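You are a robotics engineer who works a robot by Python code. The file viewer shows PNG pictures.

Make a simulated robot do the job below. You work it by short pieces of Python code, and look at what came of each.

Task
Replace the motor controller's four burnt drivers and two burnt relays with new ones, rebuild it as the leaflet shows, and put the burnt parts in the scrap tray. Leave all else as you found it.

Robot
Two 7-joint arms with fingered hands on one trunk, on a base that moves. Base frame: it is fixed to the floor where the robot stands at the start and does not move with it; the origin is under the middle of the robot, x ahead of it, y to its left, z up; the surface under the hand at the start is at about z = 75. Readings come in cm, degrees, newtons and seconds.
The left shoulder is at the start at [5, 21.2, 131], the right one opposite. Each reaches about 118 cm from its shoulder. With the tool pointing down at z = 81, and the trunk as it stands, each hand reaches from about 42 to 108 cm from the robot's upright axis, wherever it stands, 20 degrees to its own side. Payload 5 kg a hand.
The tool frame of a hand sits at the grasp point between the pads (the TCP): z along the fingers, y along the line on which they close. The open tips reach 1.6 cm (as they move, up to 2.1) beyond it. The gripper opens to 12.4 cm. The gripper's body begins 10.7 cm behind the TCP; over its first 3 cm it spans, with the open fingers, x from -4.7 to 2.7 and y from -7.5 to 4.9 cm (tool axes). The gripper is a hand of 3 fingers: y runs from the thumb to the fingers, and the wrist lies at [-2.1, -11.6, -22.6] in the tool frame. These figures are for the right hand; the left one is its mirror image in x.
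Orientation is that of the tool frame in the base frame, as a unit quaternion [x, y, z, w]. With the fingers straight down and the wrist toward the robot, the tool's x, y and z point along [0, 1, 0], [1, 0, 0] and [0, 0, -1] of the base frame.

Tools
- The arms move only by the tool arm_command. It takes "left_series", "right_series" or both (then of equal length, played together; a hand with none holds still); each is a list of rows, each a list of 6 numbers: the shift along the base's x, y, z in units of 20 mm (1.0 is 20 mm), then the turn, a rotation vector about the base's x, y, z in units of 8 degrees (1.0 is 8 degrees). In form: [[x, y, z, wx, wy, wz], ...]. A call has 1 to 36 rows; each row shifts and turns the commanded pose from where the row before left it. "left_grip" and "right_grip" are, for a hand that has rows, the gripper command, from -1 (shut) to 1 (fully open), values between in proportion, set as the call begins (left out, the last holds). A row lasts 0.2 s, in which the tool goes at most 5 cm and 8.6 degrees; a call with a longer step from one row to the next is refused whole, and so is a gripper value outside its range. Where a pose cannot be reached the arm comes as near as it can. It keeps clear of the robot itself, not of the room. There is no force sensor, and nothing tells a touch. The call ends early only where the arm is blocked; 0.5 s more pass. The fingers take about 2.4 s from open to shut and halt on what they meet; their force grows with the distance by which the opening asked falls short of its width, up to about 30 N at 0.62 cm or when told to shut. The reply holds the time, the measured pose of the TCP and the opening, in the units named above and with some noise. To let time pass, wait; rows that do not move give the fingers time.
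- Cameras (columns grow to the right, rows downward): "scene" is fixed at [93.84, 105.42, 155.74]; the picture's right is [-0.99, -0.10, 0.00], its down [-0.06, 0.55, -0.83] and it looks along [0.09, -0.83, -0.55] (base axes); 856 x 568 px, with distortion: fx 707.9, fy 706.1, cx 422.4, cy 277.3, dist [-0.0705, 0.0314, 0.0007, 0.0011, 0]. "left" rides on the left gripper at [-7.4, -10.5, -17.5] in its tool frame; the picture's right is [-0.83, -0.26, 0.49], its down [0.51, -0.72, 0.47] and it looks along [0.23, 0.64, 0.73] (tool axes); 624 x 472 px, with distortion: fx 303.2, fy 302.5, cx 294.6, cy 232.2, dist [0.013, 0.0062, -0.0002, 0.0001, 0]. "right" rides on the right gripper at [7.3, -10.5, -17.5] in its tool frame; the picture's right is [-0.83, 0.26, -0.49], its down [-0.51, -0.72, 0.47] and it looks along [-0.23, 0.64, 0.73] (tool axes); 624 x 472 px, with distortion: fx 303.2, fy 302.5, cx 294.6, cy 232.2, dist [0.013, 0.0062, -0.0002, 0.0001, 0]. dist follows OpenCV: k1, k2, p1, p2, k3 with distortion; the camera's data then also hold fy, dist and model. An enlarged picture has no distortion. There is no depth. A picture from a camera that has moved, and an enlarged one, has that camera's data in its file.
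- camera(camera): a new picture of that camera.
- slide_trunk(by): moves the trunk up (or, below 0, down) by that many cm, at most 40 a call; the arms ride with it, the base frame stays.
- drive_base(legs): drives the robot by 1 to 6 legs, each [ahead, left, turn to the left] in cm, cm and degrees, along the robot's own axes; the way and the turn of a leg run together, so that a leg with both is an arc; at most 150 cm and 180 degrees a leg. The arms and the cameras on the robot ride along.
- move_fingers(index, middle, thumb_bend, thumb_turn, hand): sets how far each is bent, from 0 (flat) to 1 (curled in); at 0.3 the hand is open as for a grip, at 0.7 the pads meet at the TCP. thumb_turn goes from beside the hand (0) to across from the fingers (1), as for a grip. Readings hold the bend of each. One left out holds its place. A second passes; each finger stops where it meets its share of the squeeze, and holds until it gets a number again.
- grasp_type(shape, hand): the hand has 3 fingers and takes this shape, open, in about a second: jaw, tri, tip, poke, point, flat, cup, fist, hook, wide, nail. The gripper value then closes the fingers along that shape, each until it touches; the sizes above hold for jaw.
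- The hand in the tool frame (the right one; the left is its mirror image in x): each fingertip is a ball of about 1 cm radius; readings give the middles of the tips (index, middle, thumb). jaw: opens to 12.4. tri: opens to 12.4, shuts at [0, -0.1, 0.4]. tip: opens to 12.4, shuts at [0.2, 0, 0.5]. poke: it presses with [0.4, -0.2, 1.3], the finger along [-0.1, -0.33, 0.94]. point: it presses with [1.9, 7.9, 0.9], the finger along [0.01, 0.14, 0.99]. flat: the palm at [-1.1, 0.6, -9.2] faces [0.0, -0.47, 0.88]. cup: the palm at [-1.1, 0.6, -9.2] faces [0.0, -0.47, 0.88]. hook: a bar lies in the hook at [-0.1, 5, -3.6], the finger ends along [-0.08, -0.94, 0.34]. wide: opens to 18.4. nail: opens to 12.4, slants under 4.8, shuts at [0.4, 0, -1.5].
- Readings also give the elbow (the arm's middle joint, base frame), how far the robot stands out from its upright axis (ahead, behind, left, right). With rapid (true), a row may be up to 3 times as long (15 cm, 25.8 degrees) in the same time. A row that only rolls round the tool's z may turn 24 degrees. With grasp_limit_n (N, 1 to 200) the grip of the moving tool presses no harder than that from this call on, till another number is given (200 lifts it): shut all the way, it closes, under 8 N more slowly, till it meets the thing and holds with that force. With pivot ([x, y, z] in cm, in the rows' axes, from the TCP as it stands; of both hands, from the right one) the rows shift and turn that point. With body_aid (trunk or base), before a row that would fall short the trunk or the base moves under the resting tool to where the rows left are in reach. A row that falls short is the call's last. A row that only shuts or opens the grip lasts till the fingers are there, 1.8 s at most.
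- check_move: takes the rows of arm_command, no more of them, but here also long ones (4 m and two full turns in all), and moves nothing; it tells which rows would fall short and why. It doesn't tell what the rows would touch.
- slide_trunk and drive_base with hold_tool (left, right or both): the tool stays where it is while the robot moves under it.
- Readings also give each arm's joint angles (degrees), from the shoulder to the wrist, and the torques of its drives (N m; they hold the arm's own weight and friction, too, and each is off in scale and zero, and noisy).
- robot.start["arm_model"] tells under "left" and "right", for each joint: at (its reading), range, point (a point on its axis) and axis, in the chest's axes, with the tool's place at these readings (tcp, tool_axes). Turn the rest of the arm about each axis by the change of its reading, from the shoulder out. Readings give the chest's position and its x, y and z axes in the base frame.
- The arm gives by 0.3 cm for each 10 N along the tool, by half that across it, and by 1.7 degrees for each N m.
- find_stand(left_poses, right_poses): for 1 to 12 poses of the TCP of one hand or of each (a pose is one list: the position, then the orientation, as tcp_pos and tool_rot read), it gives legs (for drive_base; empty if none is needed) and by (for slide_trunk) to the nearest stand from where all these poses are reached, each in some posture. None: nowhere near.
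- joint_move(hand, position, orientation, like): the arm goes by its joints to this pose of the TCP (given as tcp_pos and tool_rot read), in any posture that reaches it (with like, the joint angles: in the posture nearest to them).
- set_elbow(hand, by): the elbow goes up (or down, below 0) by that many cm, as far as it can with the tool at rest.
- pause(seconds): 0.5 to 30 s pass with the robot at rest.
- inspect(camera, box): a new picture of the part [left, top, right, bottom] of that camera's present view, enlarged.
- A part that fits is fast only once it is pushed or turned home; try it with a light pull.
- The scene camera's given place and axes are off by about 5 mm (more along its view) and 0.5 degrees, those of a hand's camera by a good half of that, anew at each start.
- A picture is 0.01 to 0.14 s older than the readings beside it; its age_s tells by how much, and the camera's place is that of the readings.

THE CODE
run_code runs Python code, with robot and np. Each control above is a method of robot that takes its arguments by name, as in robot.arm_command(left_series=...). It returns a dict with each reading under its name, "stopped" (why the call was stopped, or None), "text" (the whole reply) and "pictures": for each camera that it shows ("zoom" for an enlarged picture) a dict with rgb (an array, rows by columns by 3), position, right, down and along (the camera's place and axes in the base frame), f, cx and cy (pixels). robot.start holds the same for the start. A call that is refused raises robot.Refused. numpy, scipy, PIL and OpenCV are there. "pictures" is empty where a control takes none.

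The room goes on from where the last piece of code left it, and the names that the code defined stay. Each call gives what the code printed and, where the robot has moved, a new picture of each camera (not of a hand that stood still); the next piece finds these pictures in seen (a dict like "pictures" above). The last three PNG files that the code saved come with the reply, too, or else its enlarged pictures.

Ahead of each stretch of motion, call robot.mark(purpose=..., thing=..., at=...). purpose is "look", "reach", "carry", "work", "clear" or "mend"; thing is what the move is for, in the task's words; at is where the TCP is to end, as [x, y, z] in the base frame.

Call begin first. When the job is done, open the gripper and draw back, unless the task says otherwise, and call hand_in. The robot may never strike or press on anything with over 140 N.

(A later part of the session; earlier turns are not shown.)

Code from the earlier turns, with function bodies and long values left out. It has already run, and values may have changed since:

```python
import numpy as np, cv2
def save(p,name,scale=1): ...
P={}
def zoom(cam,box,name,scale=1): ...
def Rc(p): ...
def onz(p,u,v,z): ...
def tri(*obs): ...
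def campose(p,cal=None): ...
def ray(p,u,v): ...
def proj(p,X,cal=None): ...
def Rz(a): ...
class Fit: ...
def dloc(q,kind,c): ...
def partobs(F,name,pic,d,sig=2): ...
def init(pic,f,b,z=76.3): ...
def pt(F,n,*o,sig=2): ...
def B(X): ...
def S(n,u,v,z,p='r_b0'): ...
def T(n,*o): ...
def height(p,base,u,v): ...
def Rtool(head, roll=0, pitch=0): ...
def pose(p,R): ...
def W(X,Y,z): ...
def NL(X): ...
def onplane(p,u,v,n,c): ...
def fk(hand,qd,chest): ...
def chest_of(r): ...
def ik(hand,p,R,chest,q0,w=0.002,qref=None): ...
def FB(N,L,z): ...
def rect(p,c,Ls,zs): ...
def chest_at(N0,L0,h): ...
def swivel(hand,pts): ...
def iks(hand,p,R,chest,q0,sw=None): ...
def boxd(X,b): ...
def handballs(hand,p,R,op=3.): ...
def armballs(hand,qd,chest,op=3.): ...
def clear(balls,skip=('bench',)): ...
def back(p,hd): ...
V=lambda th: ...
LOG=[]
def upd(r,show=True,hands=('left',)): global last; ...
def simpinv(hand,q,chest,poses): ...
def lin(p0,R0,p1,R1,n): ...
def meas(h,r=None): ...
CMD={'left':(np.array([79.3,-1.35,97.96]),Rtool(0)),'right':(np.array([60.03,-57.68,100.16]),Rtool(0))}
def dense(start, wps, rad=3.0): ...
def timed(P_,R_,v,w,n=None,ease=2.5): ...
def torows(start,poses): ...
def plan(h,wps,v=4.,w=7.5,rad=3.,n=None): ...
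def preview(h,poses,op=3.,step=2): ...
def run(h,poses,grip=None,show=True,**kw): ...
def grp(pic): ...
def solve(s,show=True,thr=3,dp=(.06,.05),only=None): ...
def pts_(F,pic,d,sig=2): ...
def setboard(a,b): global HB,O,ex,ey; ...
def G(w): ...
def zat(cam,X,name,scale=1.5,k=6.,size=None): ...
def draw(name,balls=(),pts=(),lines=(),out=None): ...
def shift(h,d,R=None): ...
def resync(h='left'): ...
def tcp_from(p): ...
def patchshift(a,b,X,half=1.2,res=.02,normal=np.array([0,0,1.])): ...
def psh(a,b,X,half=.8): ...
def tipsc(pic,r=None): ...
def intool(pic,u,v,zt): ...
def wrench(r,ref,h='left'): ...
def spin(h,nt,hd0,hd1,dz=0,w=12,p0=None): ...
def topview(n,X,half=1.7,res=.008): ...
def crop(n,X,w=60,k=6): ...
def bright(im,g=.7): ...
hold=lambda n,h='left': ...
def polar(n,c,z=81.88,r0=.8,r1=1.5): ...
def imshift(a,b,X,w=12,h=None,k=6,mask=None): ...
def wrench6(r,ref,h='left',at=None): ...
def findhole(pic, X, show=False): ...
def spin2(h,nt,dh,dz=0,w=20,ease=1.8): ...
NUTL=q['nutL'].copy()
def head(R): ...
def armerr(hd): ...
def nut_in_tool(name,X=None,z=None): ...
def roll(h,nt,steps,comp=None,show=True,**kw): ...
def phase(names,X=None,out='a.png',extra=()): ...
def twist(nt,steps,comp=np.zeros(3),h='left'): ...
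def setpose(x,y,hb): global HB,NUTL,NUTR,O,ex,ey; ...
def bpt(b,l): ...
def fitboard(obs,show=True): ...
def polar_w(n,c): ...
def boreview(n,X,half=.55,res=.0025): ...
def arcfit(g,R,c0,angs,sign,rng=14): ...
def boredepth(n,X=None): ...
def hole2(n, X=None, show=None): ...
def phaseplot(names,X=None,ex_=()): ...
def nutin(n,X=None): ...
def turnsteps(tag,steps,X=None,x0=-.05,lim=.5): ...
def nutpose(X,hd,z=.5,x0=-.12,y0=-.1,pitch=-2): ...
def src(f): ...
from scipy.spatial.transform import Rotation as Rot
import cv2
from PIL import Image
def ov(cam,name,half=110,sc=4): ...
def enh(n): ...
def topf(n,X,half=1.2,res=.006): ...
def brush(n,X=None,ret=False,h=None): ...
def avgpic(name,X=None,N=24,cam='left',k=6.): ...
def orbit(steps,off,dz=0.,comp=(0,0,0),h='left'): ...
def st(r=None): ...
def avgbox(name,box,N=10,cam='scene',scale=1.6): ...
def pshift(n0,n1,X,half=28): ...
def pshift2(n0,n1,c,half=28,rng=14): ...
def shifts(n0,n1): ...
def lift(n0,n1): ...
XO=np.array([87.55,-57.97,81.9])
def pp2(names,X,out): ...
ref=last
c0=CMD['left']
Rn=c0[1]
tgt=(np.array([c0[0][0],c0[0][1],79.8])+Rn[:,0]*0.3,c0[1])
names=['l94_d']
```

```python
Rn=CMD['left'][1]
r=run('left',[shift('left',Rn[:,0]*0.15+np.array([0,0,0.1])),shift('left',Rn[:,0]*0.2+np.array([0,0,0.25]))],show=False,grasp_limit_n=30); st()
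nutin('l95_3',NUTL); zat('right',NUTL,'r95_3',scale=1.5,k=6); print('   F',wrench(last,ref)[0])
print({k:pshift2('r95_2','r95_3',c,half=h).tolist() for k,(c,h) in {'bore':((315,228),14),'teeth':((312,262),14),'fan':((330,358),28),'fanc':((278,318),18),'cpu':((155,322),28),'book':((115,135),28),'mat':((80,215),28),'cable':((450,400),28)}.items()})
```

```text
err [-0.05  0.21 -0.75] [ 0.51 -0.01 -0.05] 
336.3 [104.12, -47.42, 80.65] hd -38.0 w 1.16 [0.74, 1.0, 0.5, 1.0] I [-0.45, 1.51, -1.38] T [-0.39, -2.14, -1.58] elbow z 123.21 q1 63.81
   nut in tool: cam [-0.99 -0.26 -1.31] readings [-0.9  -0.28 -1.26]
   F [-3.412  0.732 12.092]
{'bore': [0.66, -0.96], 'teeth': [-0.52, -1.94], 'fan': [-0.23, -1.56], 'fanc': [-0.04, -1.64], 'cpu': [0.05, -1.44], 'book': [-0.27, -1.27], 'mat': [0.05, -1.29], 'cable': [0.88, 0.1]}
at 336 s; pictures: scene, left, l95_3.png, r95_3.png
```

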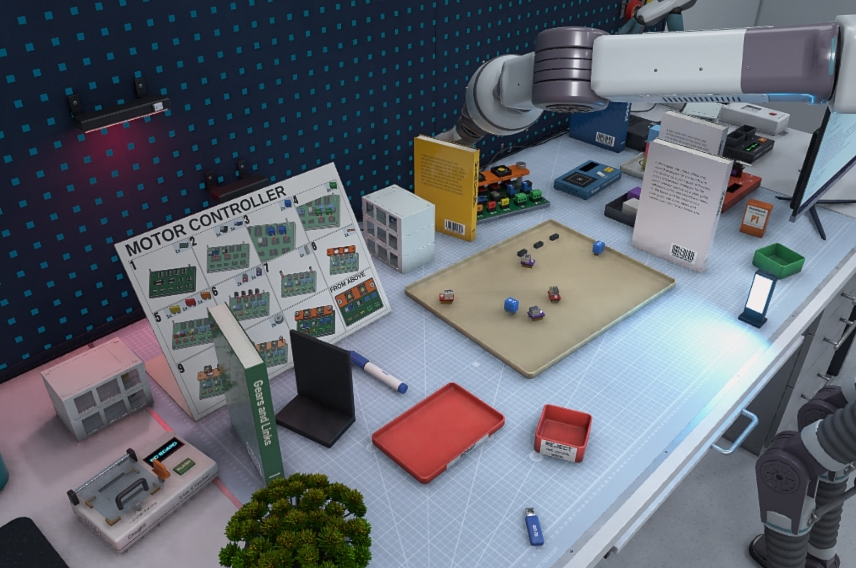

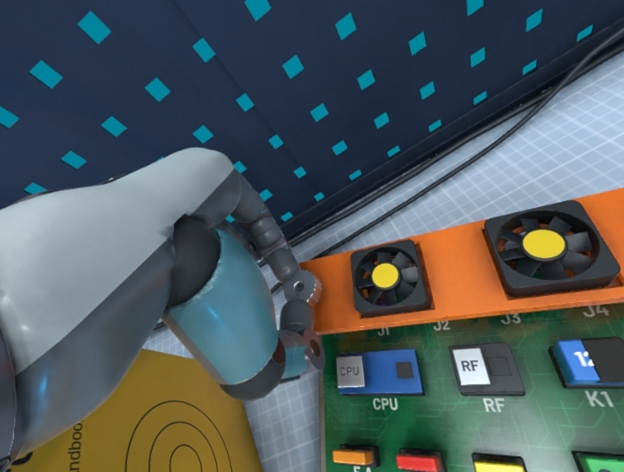

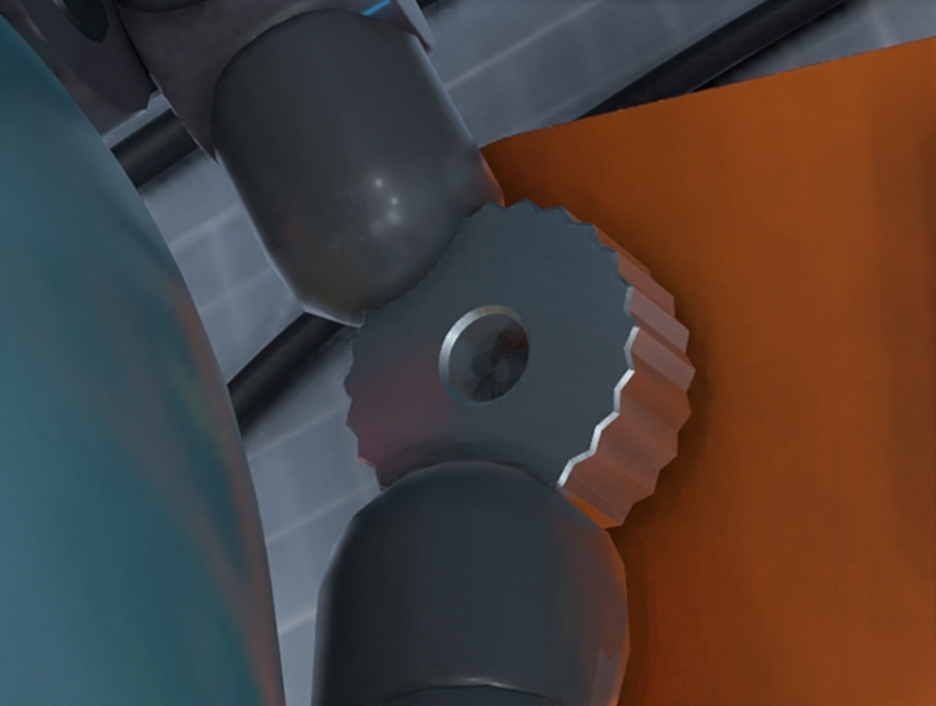

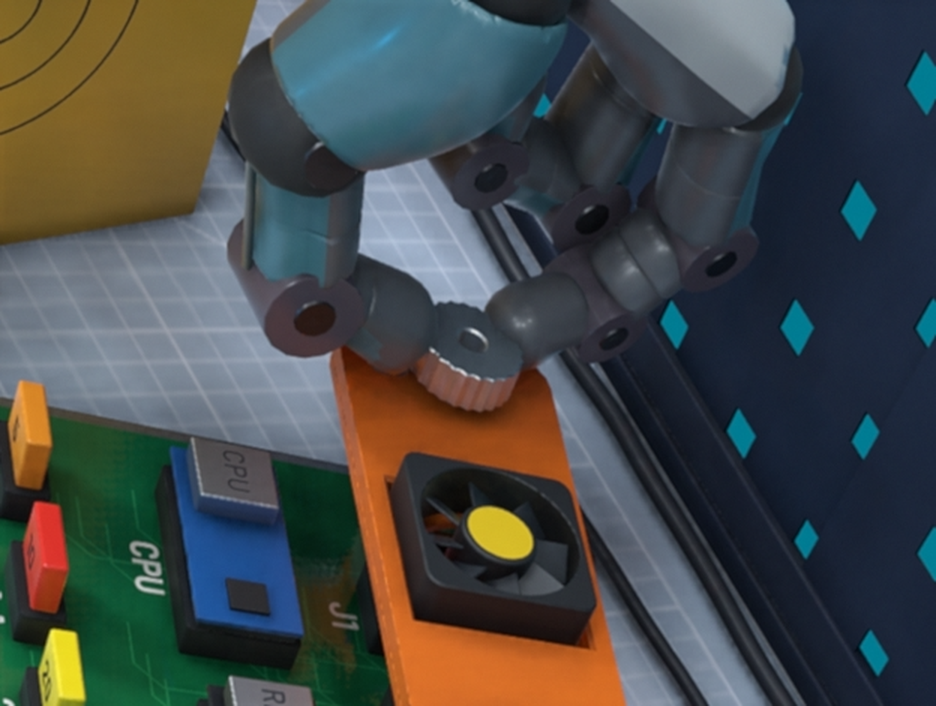

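```python
robot.mark(purpose='clear',thing='left thumb nut',at=[103.9,-47.7,80.8])
r=run('left',[shift('left',[-0.05,-0.05,-0.4]),shift('left',[-0.1,-0.1,-0.7])]+[shift('left',[-0.15,-0.15,-0.7])]*2,grip=G(3.5),show=False); st()
# match pictures to log entries by camera position
def whichlog(n):
    pos=np.array(P[n]['position']); best=None
    for i,e in enumerate(LOG):
        R=Rot.from_quat(e['left_tool_rot']).as_matrix(); c=np.array(e['left_tcp_pos'])+R@np.array([-7.4,-10.5,-17.5])
        d=np.linalg.norm(c-pos)
        if best is None or d<best[0]: best=(d,i)
    return best
early=[k for k in P if k[0]=='l' and k[1].isdigit() and int(k[1:].split('_')[0])<49]
print([(n,whichlog(n)[1],int(P[n]['f'])) for n in early])
```

```text
err [-0.18  0.05  0.03] [ 0.26 -0.   -0.15] 
337.6 [103.84, -47.73, 80.73] hd -38.2 w 4.04 [0.7, 0.96, 0.48, 1.0] I [-0.41, 2.89, -1.53] T [-0.31, -3.25, -1.62] elbow z 122.65 q1 54.6
[('l1_a', 1, 1598), ('l1_b', 1, 1195), ('l1_c', 1, 1824), ('l1_d', 1, 1838), ('l2_a', 2, 955), ('l3_a', 4, 1059), ('l4_a', 188, 1210), ('l5_a', 6, 1210), ('l6_a', 7, 1210), ('l7_a', 8, 1210), ('l8_a', 9, 1210), ('l9_a', 10, 1210), ('l10_a', 11, 1210), ('l12_a', 13, 905), ('l13_a', 16, 1209), ('l15_a', 16, 1209), ('l16_a', 17, 1209), ('l17_a', 22, 1209), ('l18_a', 21, 1210), ('l19_a', 23, 1209), ('l20_a', 24, 1209), ('l21_a', 26, 1211), ('l22_a', 29, 1210), ('l23_a', 29, 1210), ('l24_a', 31, 1211), ('l25_a', 32, 1210), ('l26_a', 35, 1210), ('l27_a', 36, 1210), ('l28_a', 37, 1209), ('l29_a', 38, 1209), ('l30_a', 40, 713), ('l31_a', 40, 1807), ('l32_a', 40, 1211), ('l33_a', 42, 1210), ('l34_0', 42, 1209), ('l34_1', 43, 1210), ('l34_2', 209, 1209), ('l34_3', 45, 1210), ('l34_4', 46, 1209), ('l35_a', 47, 1211), ('l36_a', 49, 1210), ('l37_a', 50, 1210), ('l38_0', 51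, 1210), ('l38_1', 52, 1210), ('l38_2', 53, 1210), ('l38_3', 95, 1210), ('l38_4', 55, 1210), ('l38_5', 56, 1210), ('l38_6', 57, 1210), ('l38_7', 58, 1210), ('l38_8', 59, 1210), ('l39_0', 60, 1210), ('l40_0', 61, 1210), ('l40_z', 61, 1807), ('l41_0', 61, 1210), ('l41_1', 70, 1210), ('l41_2', 69, 1210), ('l41_3', 65, 1210), ('l41_4', 66, 1210), ('l41_5', 81, 1210), ('l42_0', 66, 1809), ('l42_1', 79, 1809), ('l42_2', 70, 1820), ('l42_3', 71, 1820), ('l42_4', 72, 1809), ('l42_5', 73, 1807), ('l42_6', 74, 1807), ('l43_0', 73, 1809), ('l43_1', 76, 1818), ('l43_2', 71, 1820), ('l43_3', 70, 1809), ('l43_4', 98, 1809), ('l43_5', 66, 1809), ('l43_6', 67, 1820), ('l43_7', 82, 1809), ('l43_8', 83, 1820), ('l44_0', 84, 1820), ('l44_1', 85, 1809), ('l44_2', 86, 1809), ('l44_3', 87, 1818), ('l44_4', 88, 1809), ('l44_5', 115, 1809), ('l44_6', 90, 1807), ('l44_7', 91, 1818), ('l44_8', 92, 1818), ('l44_9', 166, 1818), ('l45_0', 94, 1818), ('l45_1', 95, 1820), ('l45_2', 96, 1809), ('l45_3', 97, 1809), ('l45_4', 98, 1807), ('l45_5', 74, 1809), ('l46_0', 102, 1809), ('l46_1', 102, 1809), ('l47_0', 104, 1809), ('l47_1', 105, 1809), ('l47_2', 106, 1809), ('l47_3', 107, 1809), ('l48_a', 108, 1211), ('l48_z', 108, 1820)]
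at 338 s; pictures: scene, left
```

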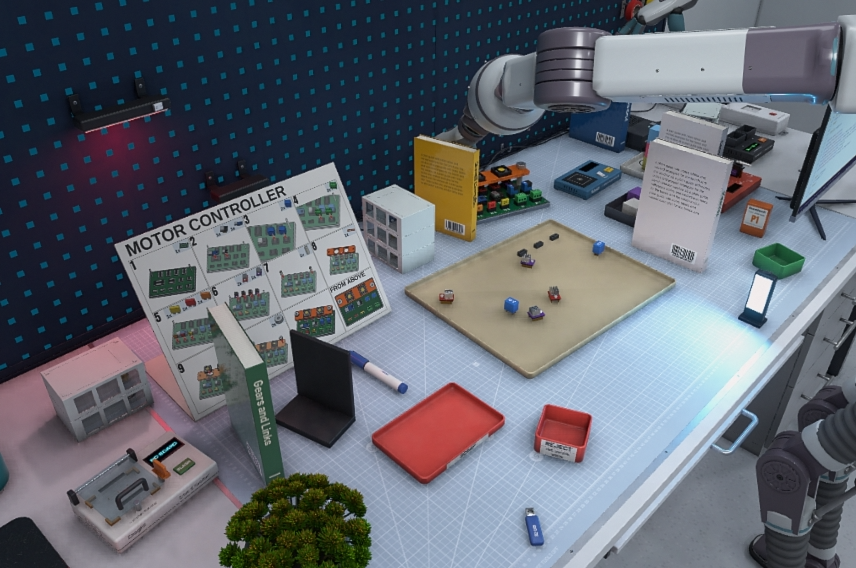

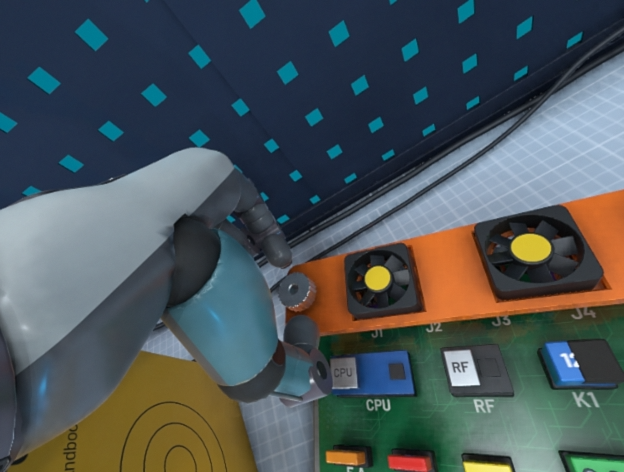

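```python
X0=np.array([88.9,-58.3,81.9])
def pp3(items,out):
    rows=[]
    for n,X in items:
        try:
            h=hole2(n,X); im=bright(polar(n,h,r0=1.0,r1=1.4),.6).copy(); cv2.putText(im,n,(5,20),0,.6,(255,255,0),2); rows.append(im)
        except Exception as e: print(n,e)
    im=np.vstack(rows)
    for x in range(0,im.shape[1],60): cv2.line(im,(x,0),(x,im.shape[0]),(0,255,0),1)
    Image.fromarray(im).save(out)
pp3([(n,X0) for n in ['l4_a','l5_a','l6_a','l7_a','l9_a','l10_a','l13_a','l15_a','l16_a','l17_a','l18_a','l19_a','l20_a','l21_a','l22_a','l23_a','l25_a','l26_a','l27_a','l28_a']],'a.png')
pp3([(n,XO) for n in ['l31_a','l32_a','l34_0','l34_4','l36_a','l37_a']+['l38_%d'%i for i in range(9)]+['l39_0','l40_z','l41_5','l42_6','l44_9','l45_5','l48_z']],'b.png')
```

```text
at 338 s; pictures: a.png, b.png
```

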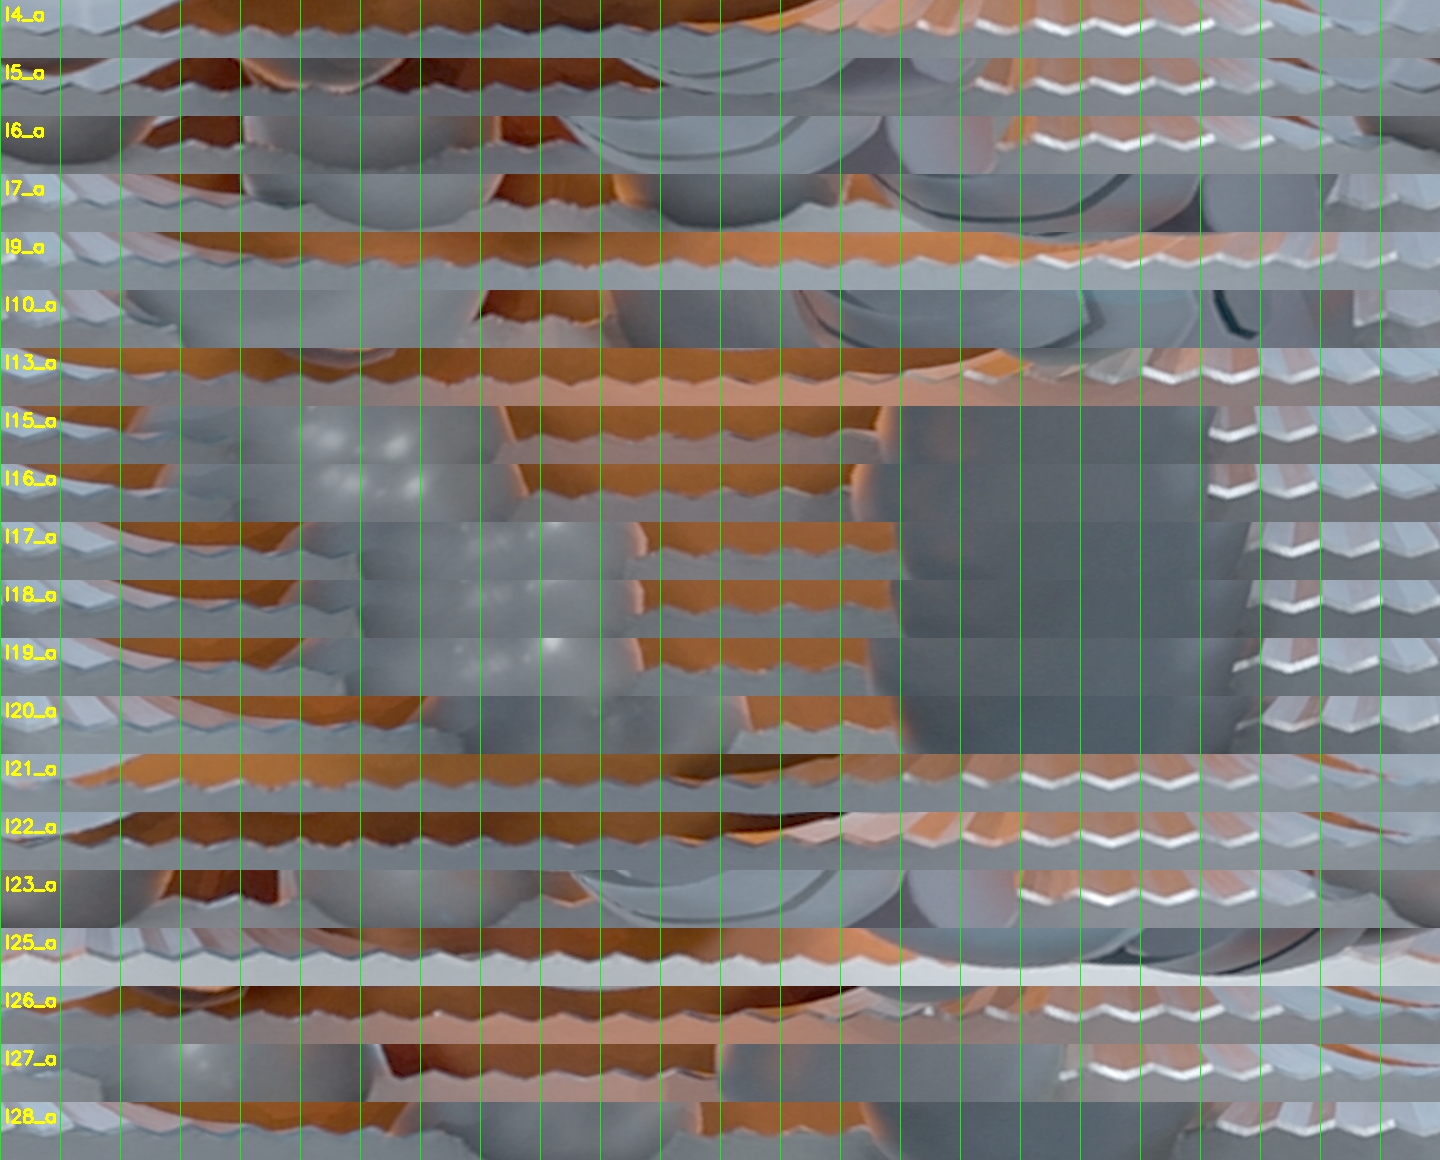

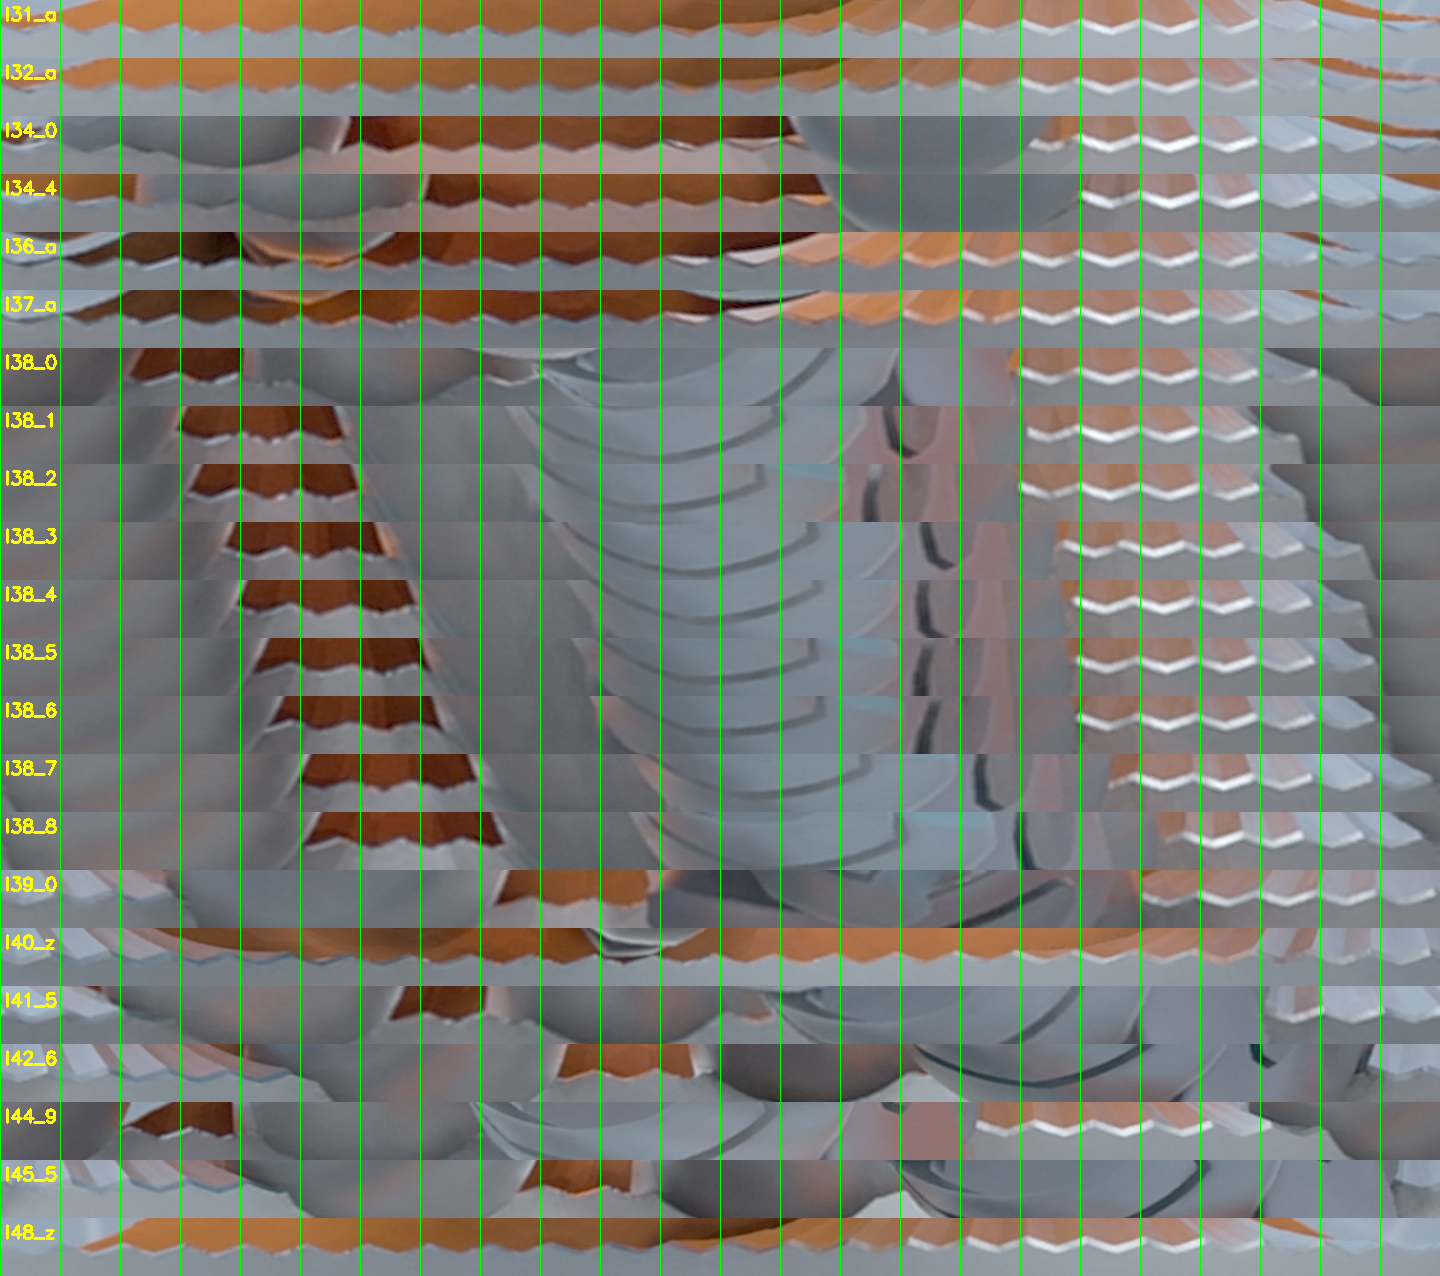

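```python
NUTR=np.array([87.50,-58.12,81.903])
tp=nutpose(NUTR,-52,z=0.5,x0=-0.12,y0=-0.1,pitch=0); print(tp[0])
robot.mark(purpose='reach',thing='right thumb nut',at=[float(v) for v in tp[0]])
c0=CMD['left']; up=(np.array([tp[0][0],tp[0][1],85.2]),tp[1])
ps=plan('left',[(c0[0]+[0,0,4.2],c0[1]),up],rad=1.5,v=3.5); preview('left',ps)
r=run('left',ps,show=False); st()
r=robot.grasp_type(shape='tip',hand='left'); upd(r)
r=run('left',hold(1),grip=G(3.2),grasp_limit_n=10,show=False); st()
nutin('l96_a')
```

```text
[ 87.806 -58.335  82.293]
rows 9 min clearance (np.float64(2.3), 'wall') at row 0 final q [ 105.   19. -112.   71.   58.  -42.   63.] elbow [ 66.503  46.648 125.473] min j4 62 max|j6| 42
  err [-0.32  0.05  0.05] [-0.04  0.11  0.07] 
339.9 [87.49, -58.28, 85.25] hd -51.9 w 3.65 [0.7, 0.93, 0.5, 1.0] I [-0.5, 2.85, -1.42] T [-0.24, -2.92, -1.63] elbow z 125.6 q1 53.25
t 340.8 stopped None | chest [22.71, -1.02, 131.43] [20.2, 0.93, -41.4]
  left [87.49, -58.25, 85.24] [0.945, 0.327, -0.002, 0.001] w 11.06 tip bend [0.31, 0.93, 0.34, 0.98] 
   tips [[-0.01, 7.04, 0.23], [1.34, -0.46, -5.73], [-0.07, -7.06, 0.21]] 
   q [105.9, 19.4, -112.8, 71.6, 57.5, -42.3, 64.0] elbow [80.86, -7.39, 125.6] 
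   tq [54.09, 2.21, 17.96, -1.23, -0.89, -0.27, 0.02]
  err [-0.32  0.07  0.04] [-0.18  0.18  0.17] 
343.4 [87.49, -58.26, 85.24] hd -51.8 w 3.11 [0.59, 0.93, 0.6, 1.0] I [-0.14, 2.47, 0.48] T [0.04, -2.73, 0.39] elbow z 125.6 q1 53.95
   nut in tool: cam [0.   0.12 3.4 ] readings [ 0.11 -0.11  3.34]
at 343 s; pictures: scene, left, l96_a.png
```

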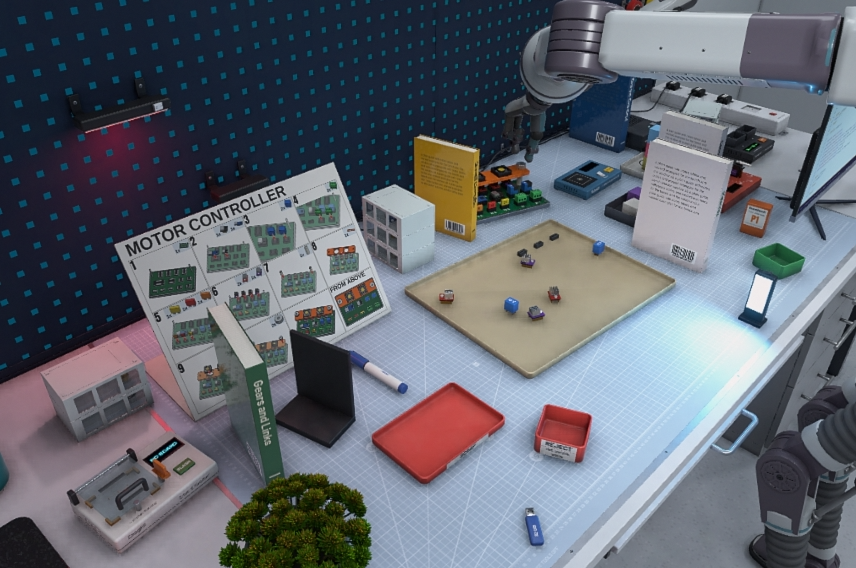

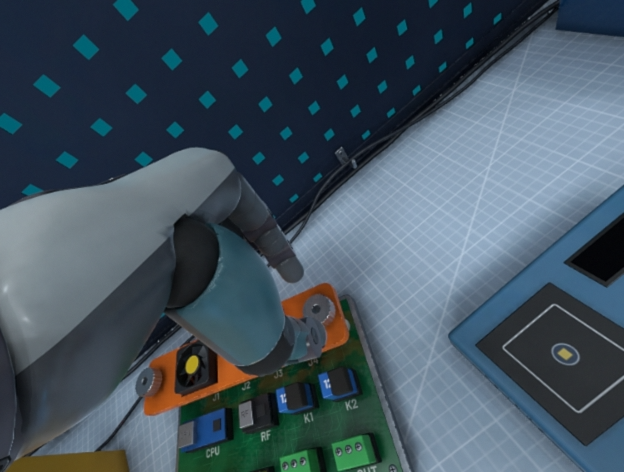

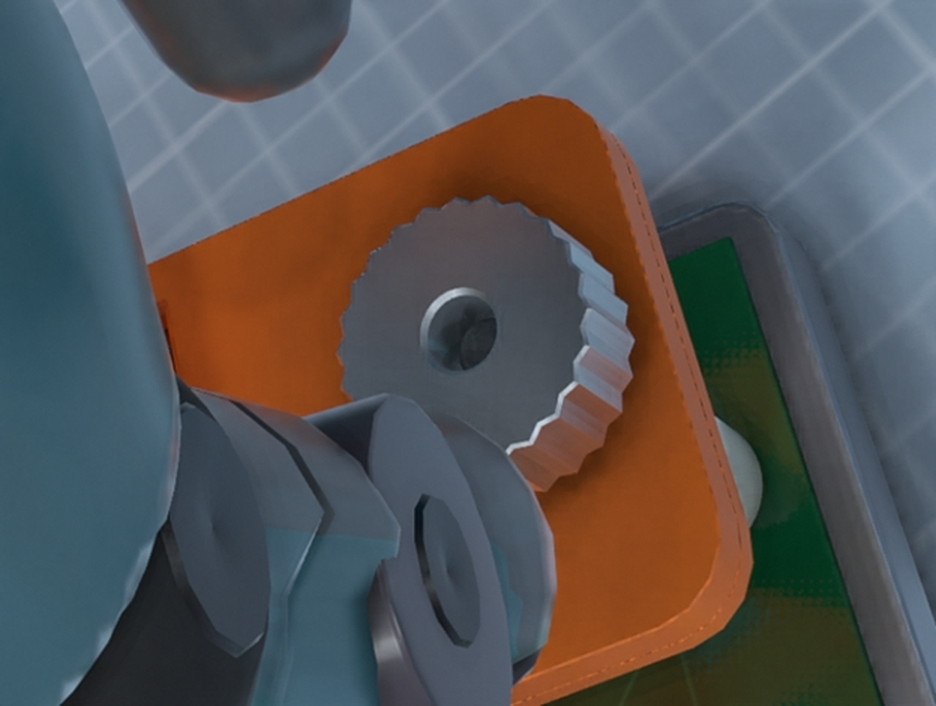

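```python
import inspect as _i
st()
```

```text
343.4 [87.49, -58.26, 85.24] hd -51.8 w 3.11 [0.59, 0.93, 0.6, 1.0] I [-0.14, 2.47, 0.48] T [0.04, -2.73, 0.39] elbow z 125.6 q1 53.95
at 343 s; pictures: none, as the robot has not moved
```

```python
for c in ('scene','left','right'):
    p=robot.camera(camera=c)['pictures'][c]; Image.fromarray(p['rgb']).resize((int(p['rgb'].shape[1]*1.6),int(p['rgb'].shape[0]*1.6)),Image.LANCZOS).save(c+'.png')
print(last['text'])
```

```text
t: 343.4
left_tcp_pos: [87.49, -58.26, 85.24]
left_tool_rot: [0.945, 0.327, -0.002, 0.001]
left_grip_width: 3.11
left_shape: tip
left_bend: [0.59, 0.93, 0.6, 1.0]
left_fingertips: [[-0.14, 2.47, 0.48], [1.34, -0.46, -5.73], [0.04, -2.73, 0.39]]
left_joint angles: [105.9, 19.4, -112.8, 71.6, 57.5, -42.3, 64.0]
left_joint torques: [53.95, 2.1, 18.18, -1.39, -0.86, -0.26, 0.01]
left_elbow: [80.86, -7.39, 125.6]
right_tcp_pos: [58.96, -64.65, 106.91]
right_tool_rot: [0.718, 0.696, 0.0, -0.001]
right_grip_width: 12.36
right_shape: jaw
right_bend: [0.3, 0.3, 0.3, 0.97]
right_fingertips: [[0.93, 7.11, 0.36], [-1.53, 7.14, 0.54], [-0.08, -7.23, 0.22]]
right_joint angles: [-45.6, 122.3, 57.1, 106.5, 94.8, -38.2, 6.8]
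right_joint torques: [41.4, 10.43, 23.24, -5.21, 0.16, 0.3, -0.45]
right_elbow: [4.57, -65.15, 140.45]
left joints allow a turn about the tool's z of: [20.0, -100.0]
trunk travel left (down, up): [-49.6, 6.8]
robot x, y, heading: [20.2, 0.93, -41.4]
stands out: [95.3, 26.0, 43.4, 69.3]
chest position: [22.72, -1.03, 131.42]
chest axes: [[0.7041, -0.6198, -0.3465], [0.6607, 0.7506, 0.0], [0.2601, -0.229, 0.938]]
at 343 s; pictures: scene.png, left.png, right.png
```

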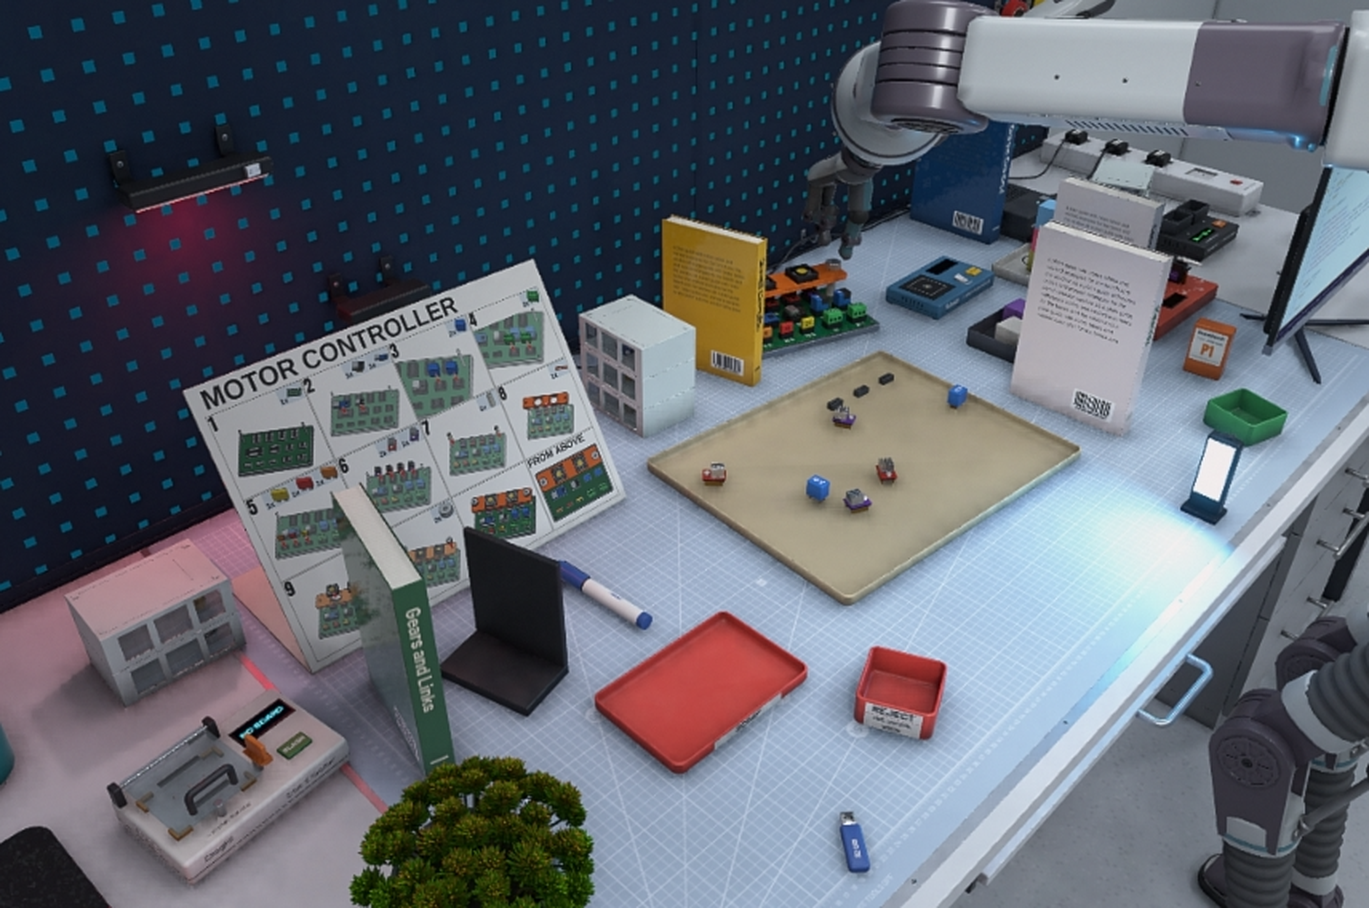

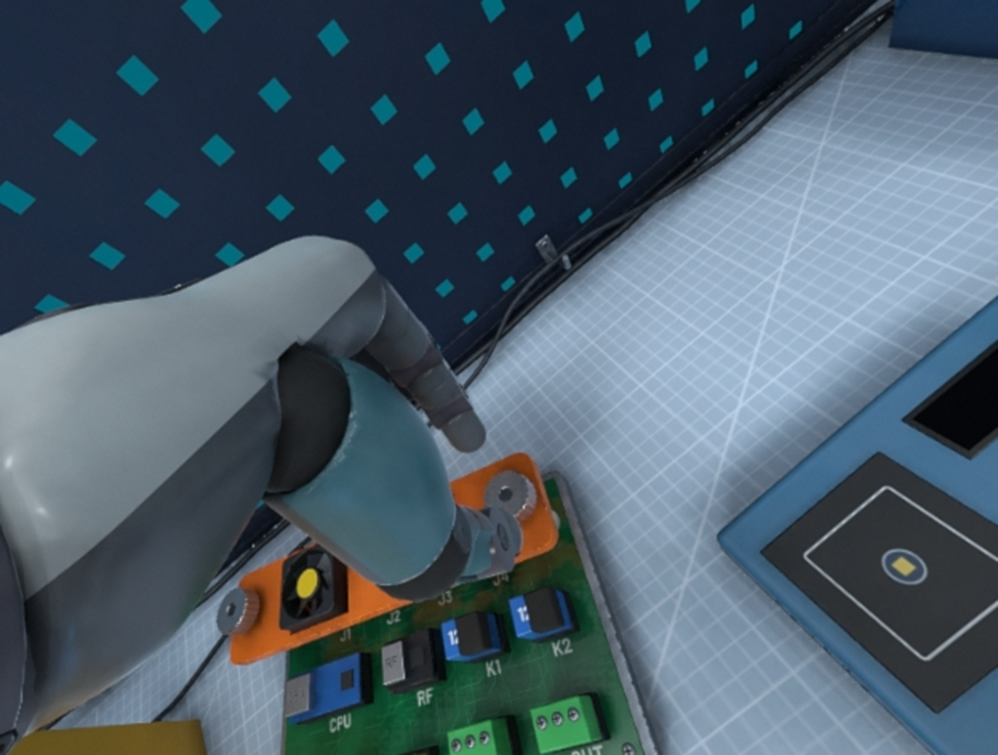

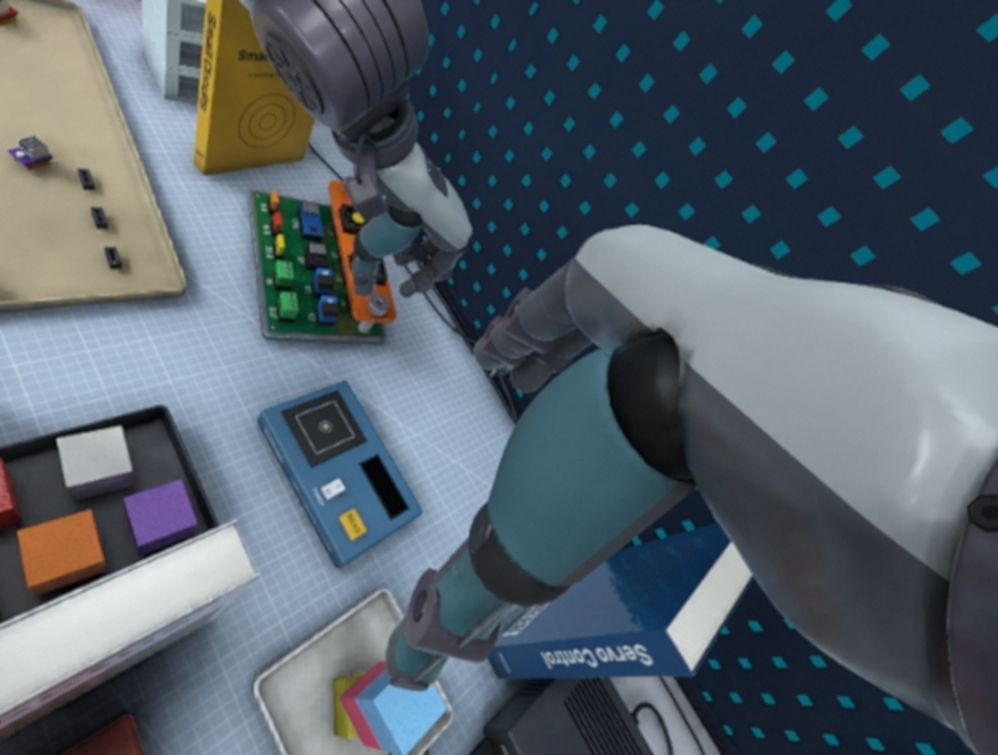

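```python
print(type(LOG),len(LOG))
def hdof(r,h='left'):
    R=Rot.from_quat(r[h+'_tool_rot']).as_matrix(); return np.degrees(np.arctan2(R[1,1],R[0,1]))
for i,r in enumerate(LOG):
    try:
        f=r['left_fingertips']
        print(i,r['t'],r['left_shape'],r['left_tcp_pos'],'%.0f'%hdof(r),r['left_grip_width'],f[0],f[2],r['left_joint torques'][0])
    except Exception as e: print(i,type(r),e)
```

```text
38.2
166 232.1 tip [87.53, -58.26, 82.64] -108 3.06 [-0.13, 2.43, 0.47] [0.0, -2.58, 0.27] 54.74
167 232.6 tip [87.03, -58.28, 82.61] -108 3.06 [-0.13, 2.43, 0.47] [0.0, -2.58, 0.27] 53.95
168 234.5 tip [87.41, -58.02, 82.54] -108 2.2 [-0.22, 2.01, 0.56] [0.04, -2.11, 0.33] 54.04
169 235.0 tip [87.28, -58.21, 82.4] -108 2.32 [-0.28, 1.97, 0.45] [0.04, -2.11, 0.33] 50.27
170 235.7 tip [87.57, -57.97, 82.42] -103 2.0 [-0.31, 1.6, 0.45] [0.04, -1.7, 0.3] 50.22
171 236.4 tip [87.21, -57.94, 82.38] -98 1.64 [-0.36, 1.65, 0.54] [0.04, -1.7, 0.3] 51.19
172 237.3 tip [87.14, -57.98, 82.42] -88 1.49 [-0.19, 1.61, 0.41] [0.19, -1.81, 0.37] 49.45
173 238.2 tip [87.28, -58.06, 82.45] -78 1.36 [-0.31, 1.64, 0.53] [0.19, -1.81, 0.37] 49.6
174 239.1 tip [87.32, -58.04, 82.44] -68 1.11 [-0.31, 1.54, 0.49] [0.2, -1.83, 0.34] 48.31
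175 240.0 tip [87.75, -57.69, 82.44] -58 0.89 [-0.32, 1.53, 0.6] [0.17, -1.6, 0.35] 45.37
176 242.7 tip [87.1, -58.12, 82.53] -105 3.01 [-0.13, 2.59, 0.47] [0.06, -2.7, 0.44] 54.3
177 244.0 tip [87.26, -58.15, 82.5] -105 2.17 [-0.24, 1.95, 0.54] [0.02, -2.2, 0.33] 55.03
178 245.7 tip [87.26, -58.16, 82.49] -105 2.15 [-0.24, 1.95, 0.54] [0.02, -2.2, 0.33] 55.41
179 246.4 tip [87.25, -58.24, 82.45] -97 2.12 [-0.24, 1.95, 0.54] [0.02, -2.2, 0.33] 54.02
180 247.2 tip [87.28, -58.25, 82.43] -89 1.99 [-0.24, 1.84, 0.48] [-0.02, -2.11, 0.42] 54.09
181 247.8 tip [87.3, -58.08, 82.49] -81 1.85 [-0.2, 1.7, 0.45] [-0.03, -2.09, 0.25] 53.85
182 248.5 tip [87.05, -58.22, 82.49] -73 1.74 [-0.15, 1.59, 0.6] [0.18, -2.11, 0.32] 52.78
183 249.3 fingers [87.0, -58.24, 82.49] -73 2.3 [-0.15, 1.59, 0.6] [-0.25, -2.14, 0.23] 53.86
184 249.9 fingers [87.27, -58.22, 82.38] -73 2.33 [-0.28, 1.57, 0.54] [-1.01, -2.16, 0.25] 53.68
185 251.2 fingers [87.4, -58.34, 82.55] -73 1.81 [-0.6, 1.26, 0.48] [-1.03, -2.11, 0.5] 50.63
186 252.5 fingers [87.46, -58.12, 82.38] -73 4.72 [-0.77, 2.87, 0.53] [-1.21, -3.41, 0.48] 53.24
187 254.1 fingers [87.68, -58.15, 82.44] -106 4.83 [-0.84, 2.94, 0.51] [-1.21, -3.41, 0.48] 55.04
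188 258.5 fingers [88.19, -58.48, 82.49] -106 4.85 [-0.84, 2.94, 0.51] [-1.21, -3.41, 0.48] 54.04
189 259.8 fingers [88.26, -58.39, 82.47] -106 1.92 [-0.96, 1.76, 0.45] [-1.7, -1.6, 0.39] 52.46
190 260.9 fingers [87.82, -58.14, 82.32] -85 0.96 [-1.05, 1.53, 0.48] [-2.26, -0.52, 0.1] 56.46
191 262.3 fingers [88.24, -58.04, 82.46] -85 4.79 [-0.88, 2.86, 0.46] [-0.78, -3.4, 0.38] 54.17
192 264.0 tip [87.19, -57.99, 82.37] -105 3.06 [-0.22, 2.34, 0.48] [-0.03, -2.24, 0.3] 54.09
193 266.0 tip [87.24, -58.01, 82.42] -105 1.87 [-0.37, 1.57, 0.39] [0.0, -1.84, 0.31] 54.76
194 267.9 tip [87.1, -58.46, 82.51] 5 1.73 [-0.37, 1.57, 0.39] [0.0, -1.84, 0.31] 50.21
195 271.7 tip [87.07, -58.04, 82.62] -105 3.39 [-0.13, 2.55, 0.48] [0.0, -2.88, 0.4] 53.89
196 274.0 tip [87.35, -58.1, 82.52] -105 1.23 [-0.42, 1.49, 0.51] [0.05, -1.73, 0.43] 54.31
197 275.5 tip [87.38, -57.72, 82.38] -19 1.24 [-0.25, 1.39, 0.34] [0.55, -1.73, 0.32] 53.01
198 278.6 tip [87.03, -58.1, 82.49] -105 3.59 [-0.07, 2.7, 0.53] [0.05, -2.79, 0.28] 54.14
199 279.5 tip [87.35, -58.27, 85.23] -100 3.59 [-0.18, 2.65, 0.47] [0.05, -2.79, 0.28] 53.22
200 280.9 tip [87.28, -58.19, 85.2] -100 3.59 [-0.18, 2.65, 0.47] [0.05, -2.79, 0.28] 54.05
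201 281.8 nail [87.25, -58.2, 85.22] -100 10.9 [-0.05, 6.97, 0.34] [0.01, -7.13, 0.24] 54.43
202 285.4 nail [87.25, -58.2, 85.21] -100 3.3 [-0.47, 2.78, -1.39] [-0.33, -2.74, -1.72] 54.6
203 286.8 nail [87.49, -58.22, 80.43] -100 3.3 [-0.47, 2.78, -1.39] [-0.33, -2.74, -1.72] 54.32
204 289.0 nail [87.34, -58.37, 80.24] -100 1.07 [-0.59, 1.31, -1.34] [-0.23, -1.91, -1.8] 52.54
205 289.7 nail [87.43, -58.35, 80.4] -100 0.89 [-0.59, 1.31, -1.34] [-0.29, -1.85, -1.55] 60.38
206 290.1 nail [87.43, -58.38, 80.45] -100 0.84 [-0.59, 1.31, -1.34] [-0.29, -1.85, -1.55] 62.93
207 290.5 nail [87.39, -58.31, 80.46] -100 0.8 [-0.59, 1.31, -1.34] [-0.29, -1.85, -1.55] 64.55
208 291.0 nail [87.51, -58.36, 80.67] -92 0.72 [-0.6, 1.29, -1.32] [-0.06, -1.89, -1.61] 65.92
209 291.9 nail [87.62, -58.38, 80.61] -82 0.75 [-0.57, 1.2, -1.44] [0.04, -1.97, -1.62] 59.11
210 292.7 nail [87.53, -58.49, 80.52] -72 0.79 [-0.57, 1.2, -1.44] [-0.04, -1.91, -1.57] 62.29
211 293.6 nail [87.44, -58.39, 80.59] -62 0.76 [-0.63, 1.24, -1.35] [-0.42, -1.9, -1.65] 60.59
212 294.4 nail [87.48, -58.37, 80.54] -62 0.86 [-0.61, 1.25, -1.4] [-0.56, -1.87, -1.6] 55.73
213 295.2 nail [87.73, -58.25, 80.59] -48 0.93 [-0.61, 1.25, -1.4] [-0.45, -1.97, -1.6] 55.38
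214 296.0 nail [87.8, -58.35, 80.45] -58 0.99 [-0.61, 1.25, -1.4] [-0.57, -2.02, -1.63] 55.98
215 296.7 nail [87.89, -58.21, 80.54] -68 1.07 [-0.6, 1.44, -1.4] [-0.54, -2.04, -1.55] 54.06
216 297.3 nail [87.94, -58.24, 80.42] -68 1.1 [-0.6, 1.44, -1.4] [-0.41, -2.0, -1.65] 48.51
217 298.1 nail [87.92, -58.26, 80.33] -58 1.16 [-0.62, 1.33, -1.5] [-0.14, -2.17, -1.62] 48.88
218 298.8 nail [87.9, -58.22, 80.28] -48 1.2 [-0.62, 1.33, -1.5] [0.06, -2.08, -1.64] 48.18
219 301.6 nail [87.83, -58.47, 81.28] -102 3.61 [-0.38, 2.77, -1.47] [-0.13, -2.82, -1.6] 54.47
220 303.9 nail [88.02, -58.6, 81.32] -102 1.49 [-0.51, 1.57, -1.44] [-0.31, -2.2, -1.54] 52.19
221 304.7 nail [87.98, -58.56, 81.33] -93 1.39 [-0.51, 1.57, -1.44] [0.01, -2.06, -1.6] 49.63
222 305.5 nail [88.11, -58.45, 81.38] -82 1.4 [-0.51, 1.57, -1.44] [0.01, -2.06, -1.6] 49.38
223 306.3 nail [88.39, -58.42, 81.46] -82 1.35 [-0.75, 1.59, -1.37] [-0.22, -2.06, -1.56] 47.56
224 307.2 nail [88.14, -58.2, 81.28] -72 1.31 [-0.8, 1.64, -1.41] [0.08, -2.12, -1.63] 47.16
225 308.0 nail [88.12, -58.23, 81.36] -62 1.27 [-0.8, 1.64, -1.41] [0.08, -2.12, -1.63] 47.72
226 308.7 nail [88.43, -58.32, 81.32] -72 1.29 [-0.66, 1.6, -1.35] [-0.38, -2.09, -1.57] 45.5
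227 309.5 nail [88.53, -58.26, 81.44] -82 1.3 [-0.66, 1.6, -1.35] [-0.65, -2.16, -1.62] 46.76
228 310.3 nail [88.51, -58.51, 81.39] -92 1.26 [-0.71, 1.57, -1.31] [-0.88, -2.11, -1.59] 47.23
229 311.1 nail [88.26, -58.55, 81.54] -101 1.21 [-0.71, 1.57, -1.31] [-0.95, -2.0, -1.49] 45.8
230 312.7 nail [88.06, -58.69, 81.12] -102 3.52 [-0.46, 2.65, -1.44] [-0.25, -2.9, -1.65] 54.93
231 315.6 nail [103.67, -47.95, 82.75] -38 3.47 [-0.46, 2.65, -1.44] [-0.25, -2.9, -1.65] 51.66
232 316.8 nail [103.79, -47.77, 80.32] -38 3.47 [-0.46, 2.65, -1.44] [-0.25, -2.9, -1.65] 54.5
233 319.8 nail [103.78, -47.74, 80.36] -38 1.76 [-0.45, 1.78, -1.36] [-0.32, -2.33, -1.76] 53.22
234 320.5 nail [103.74, -47.76, 80.58] -38 1.62 [-0.45, 1.78, -1.36] [-0.21, -2.25, -1.61] 60.01
235 321.2 nail [103.86, -47.71, 81.33] -38 1.54 [-0.47, 1.5, -1.46] [-0.35, -2.21, -1.69] 53.51
236 323.3 nail [103.78, -47.71, 80.22] -38 3.36 [-0.4, 2.64, -1.53] [-0.3, -2.65, -1.62] 51.32
237 324.8 nail [103.83, -47.77, 80.26] -38 2.16 [-0.66, 1.67, -1.44] [-0.32, -2.43, -1.65] 50.25
238 326.1 nail [103.91, -47.68, 80.24] -38 1.75 [-0.61, 1.62, -1.54] [-0.27, -2.3, -1.71] 50.35
239 327.2 nail [104.0, -47.58, 80.29] -38 1.49 [-1.37, 1.4, -1.49] [-0.08, -2.15, -1.61] 51.84
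240 329.3 nail [103.82, -47.73, 80.37] -38 3.18 [-0.41, 2.68, -1.4] [-0.32, -2.69, -1.61] 46.34
241 331.0 nail [104.08, -47.7, 80.36] -38 2.45 [-0.52, 2.03, -1.35] [-0.17, -2.56, -1.61] 44.67
242 333.6 nail [103.88, -47.66, 80.24] -38 1.77 [-0.56, 1.61, -1.64] [-0.29, -2.25, -1.68] 48.17
243 334.6 nail [104.07, -47.44, 80.34] -38 1.51 [-0.73, 1.55, -1.49] [-0.15, -2.22, -1.68] 58.56
244 335.1 nail [104.07, -47.44, 80.39] -38 1.51 [-0.77, 1.64, -1.41] [-0.15, -2.22, -1.68] 60.83
245 335.6 nail [104.09, -47.56, 80.56] -38 1.49 [-0.77, 1.64, -1.41] [-0.25, -2.19, -1.69] 61.53
246 336.3 nail [104.12, -47.42, 80.65] -38 1.16 [-0.45, 1.51, -1.38] [-0.39, -2.14, -1.58] 63.81
247 337.6 nail [103.84, -47.73, 80.73] -38 4.04 [-0.41, 2.89, -1.53] [-0.31, -3.25, -1.62] 54.6
248 339.9 nail [87.49, -58.28, 85.25] -52 3.65 [-0.5, 2.85, -1.42] [-0.24, -2.92, -1.63] 53.25
249 340.8 tip [87.49, -58.25, 85.24] -52 11.06 [-0.01, 7.04, 0.23] [-0.07, -7.06, 0.21] 54.09
250 343.4 tip [87.49, -58.26, 85.24] -52 3.11 [-0.14, 2.47, 0.48] [0.04, -2.73, 0.39] 53.95
at 343 s; pictures: none, as the robot has not moved
```

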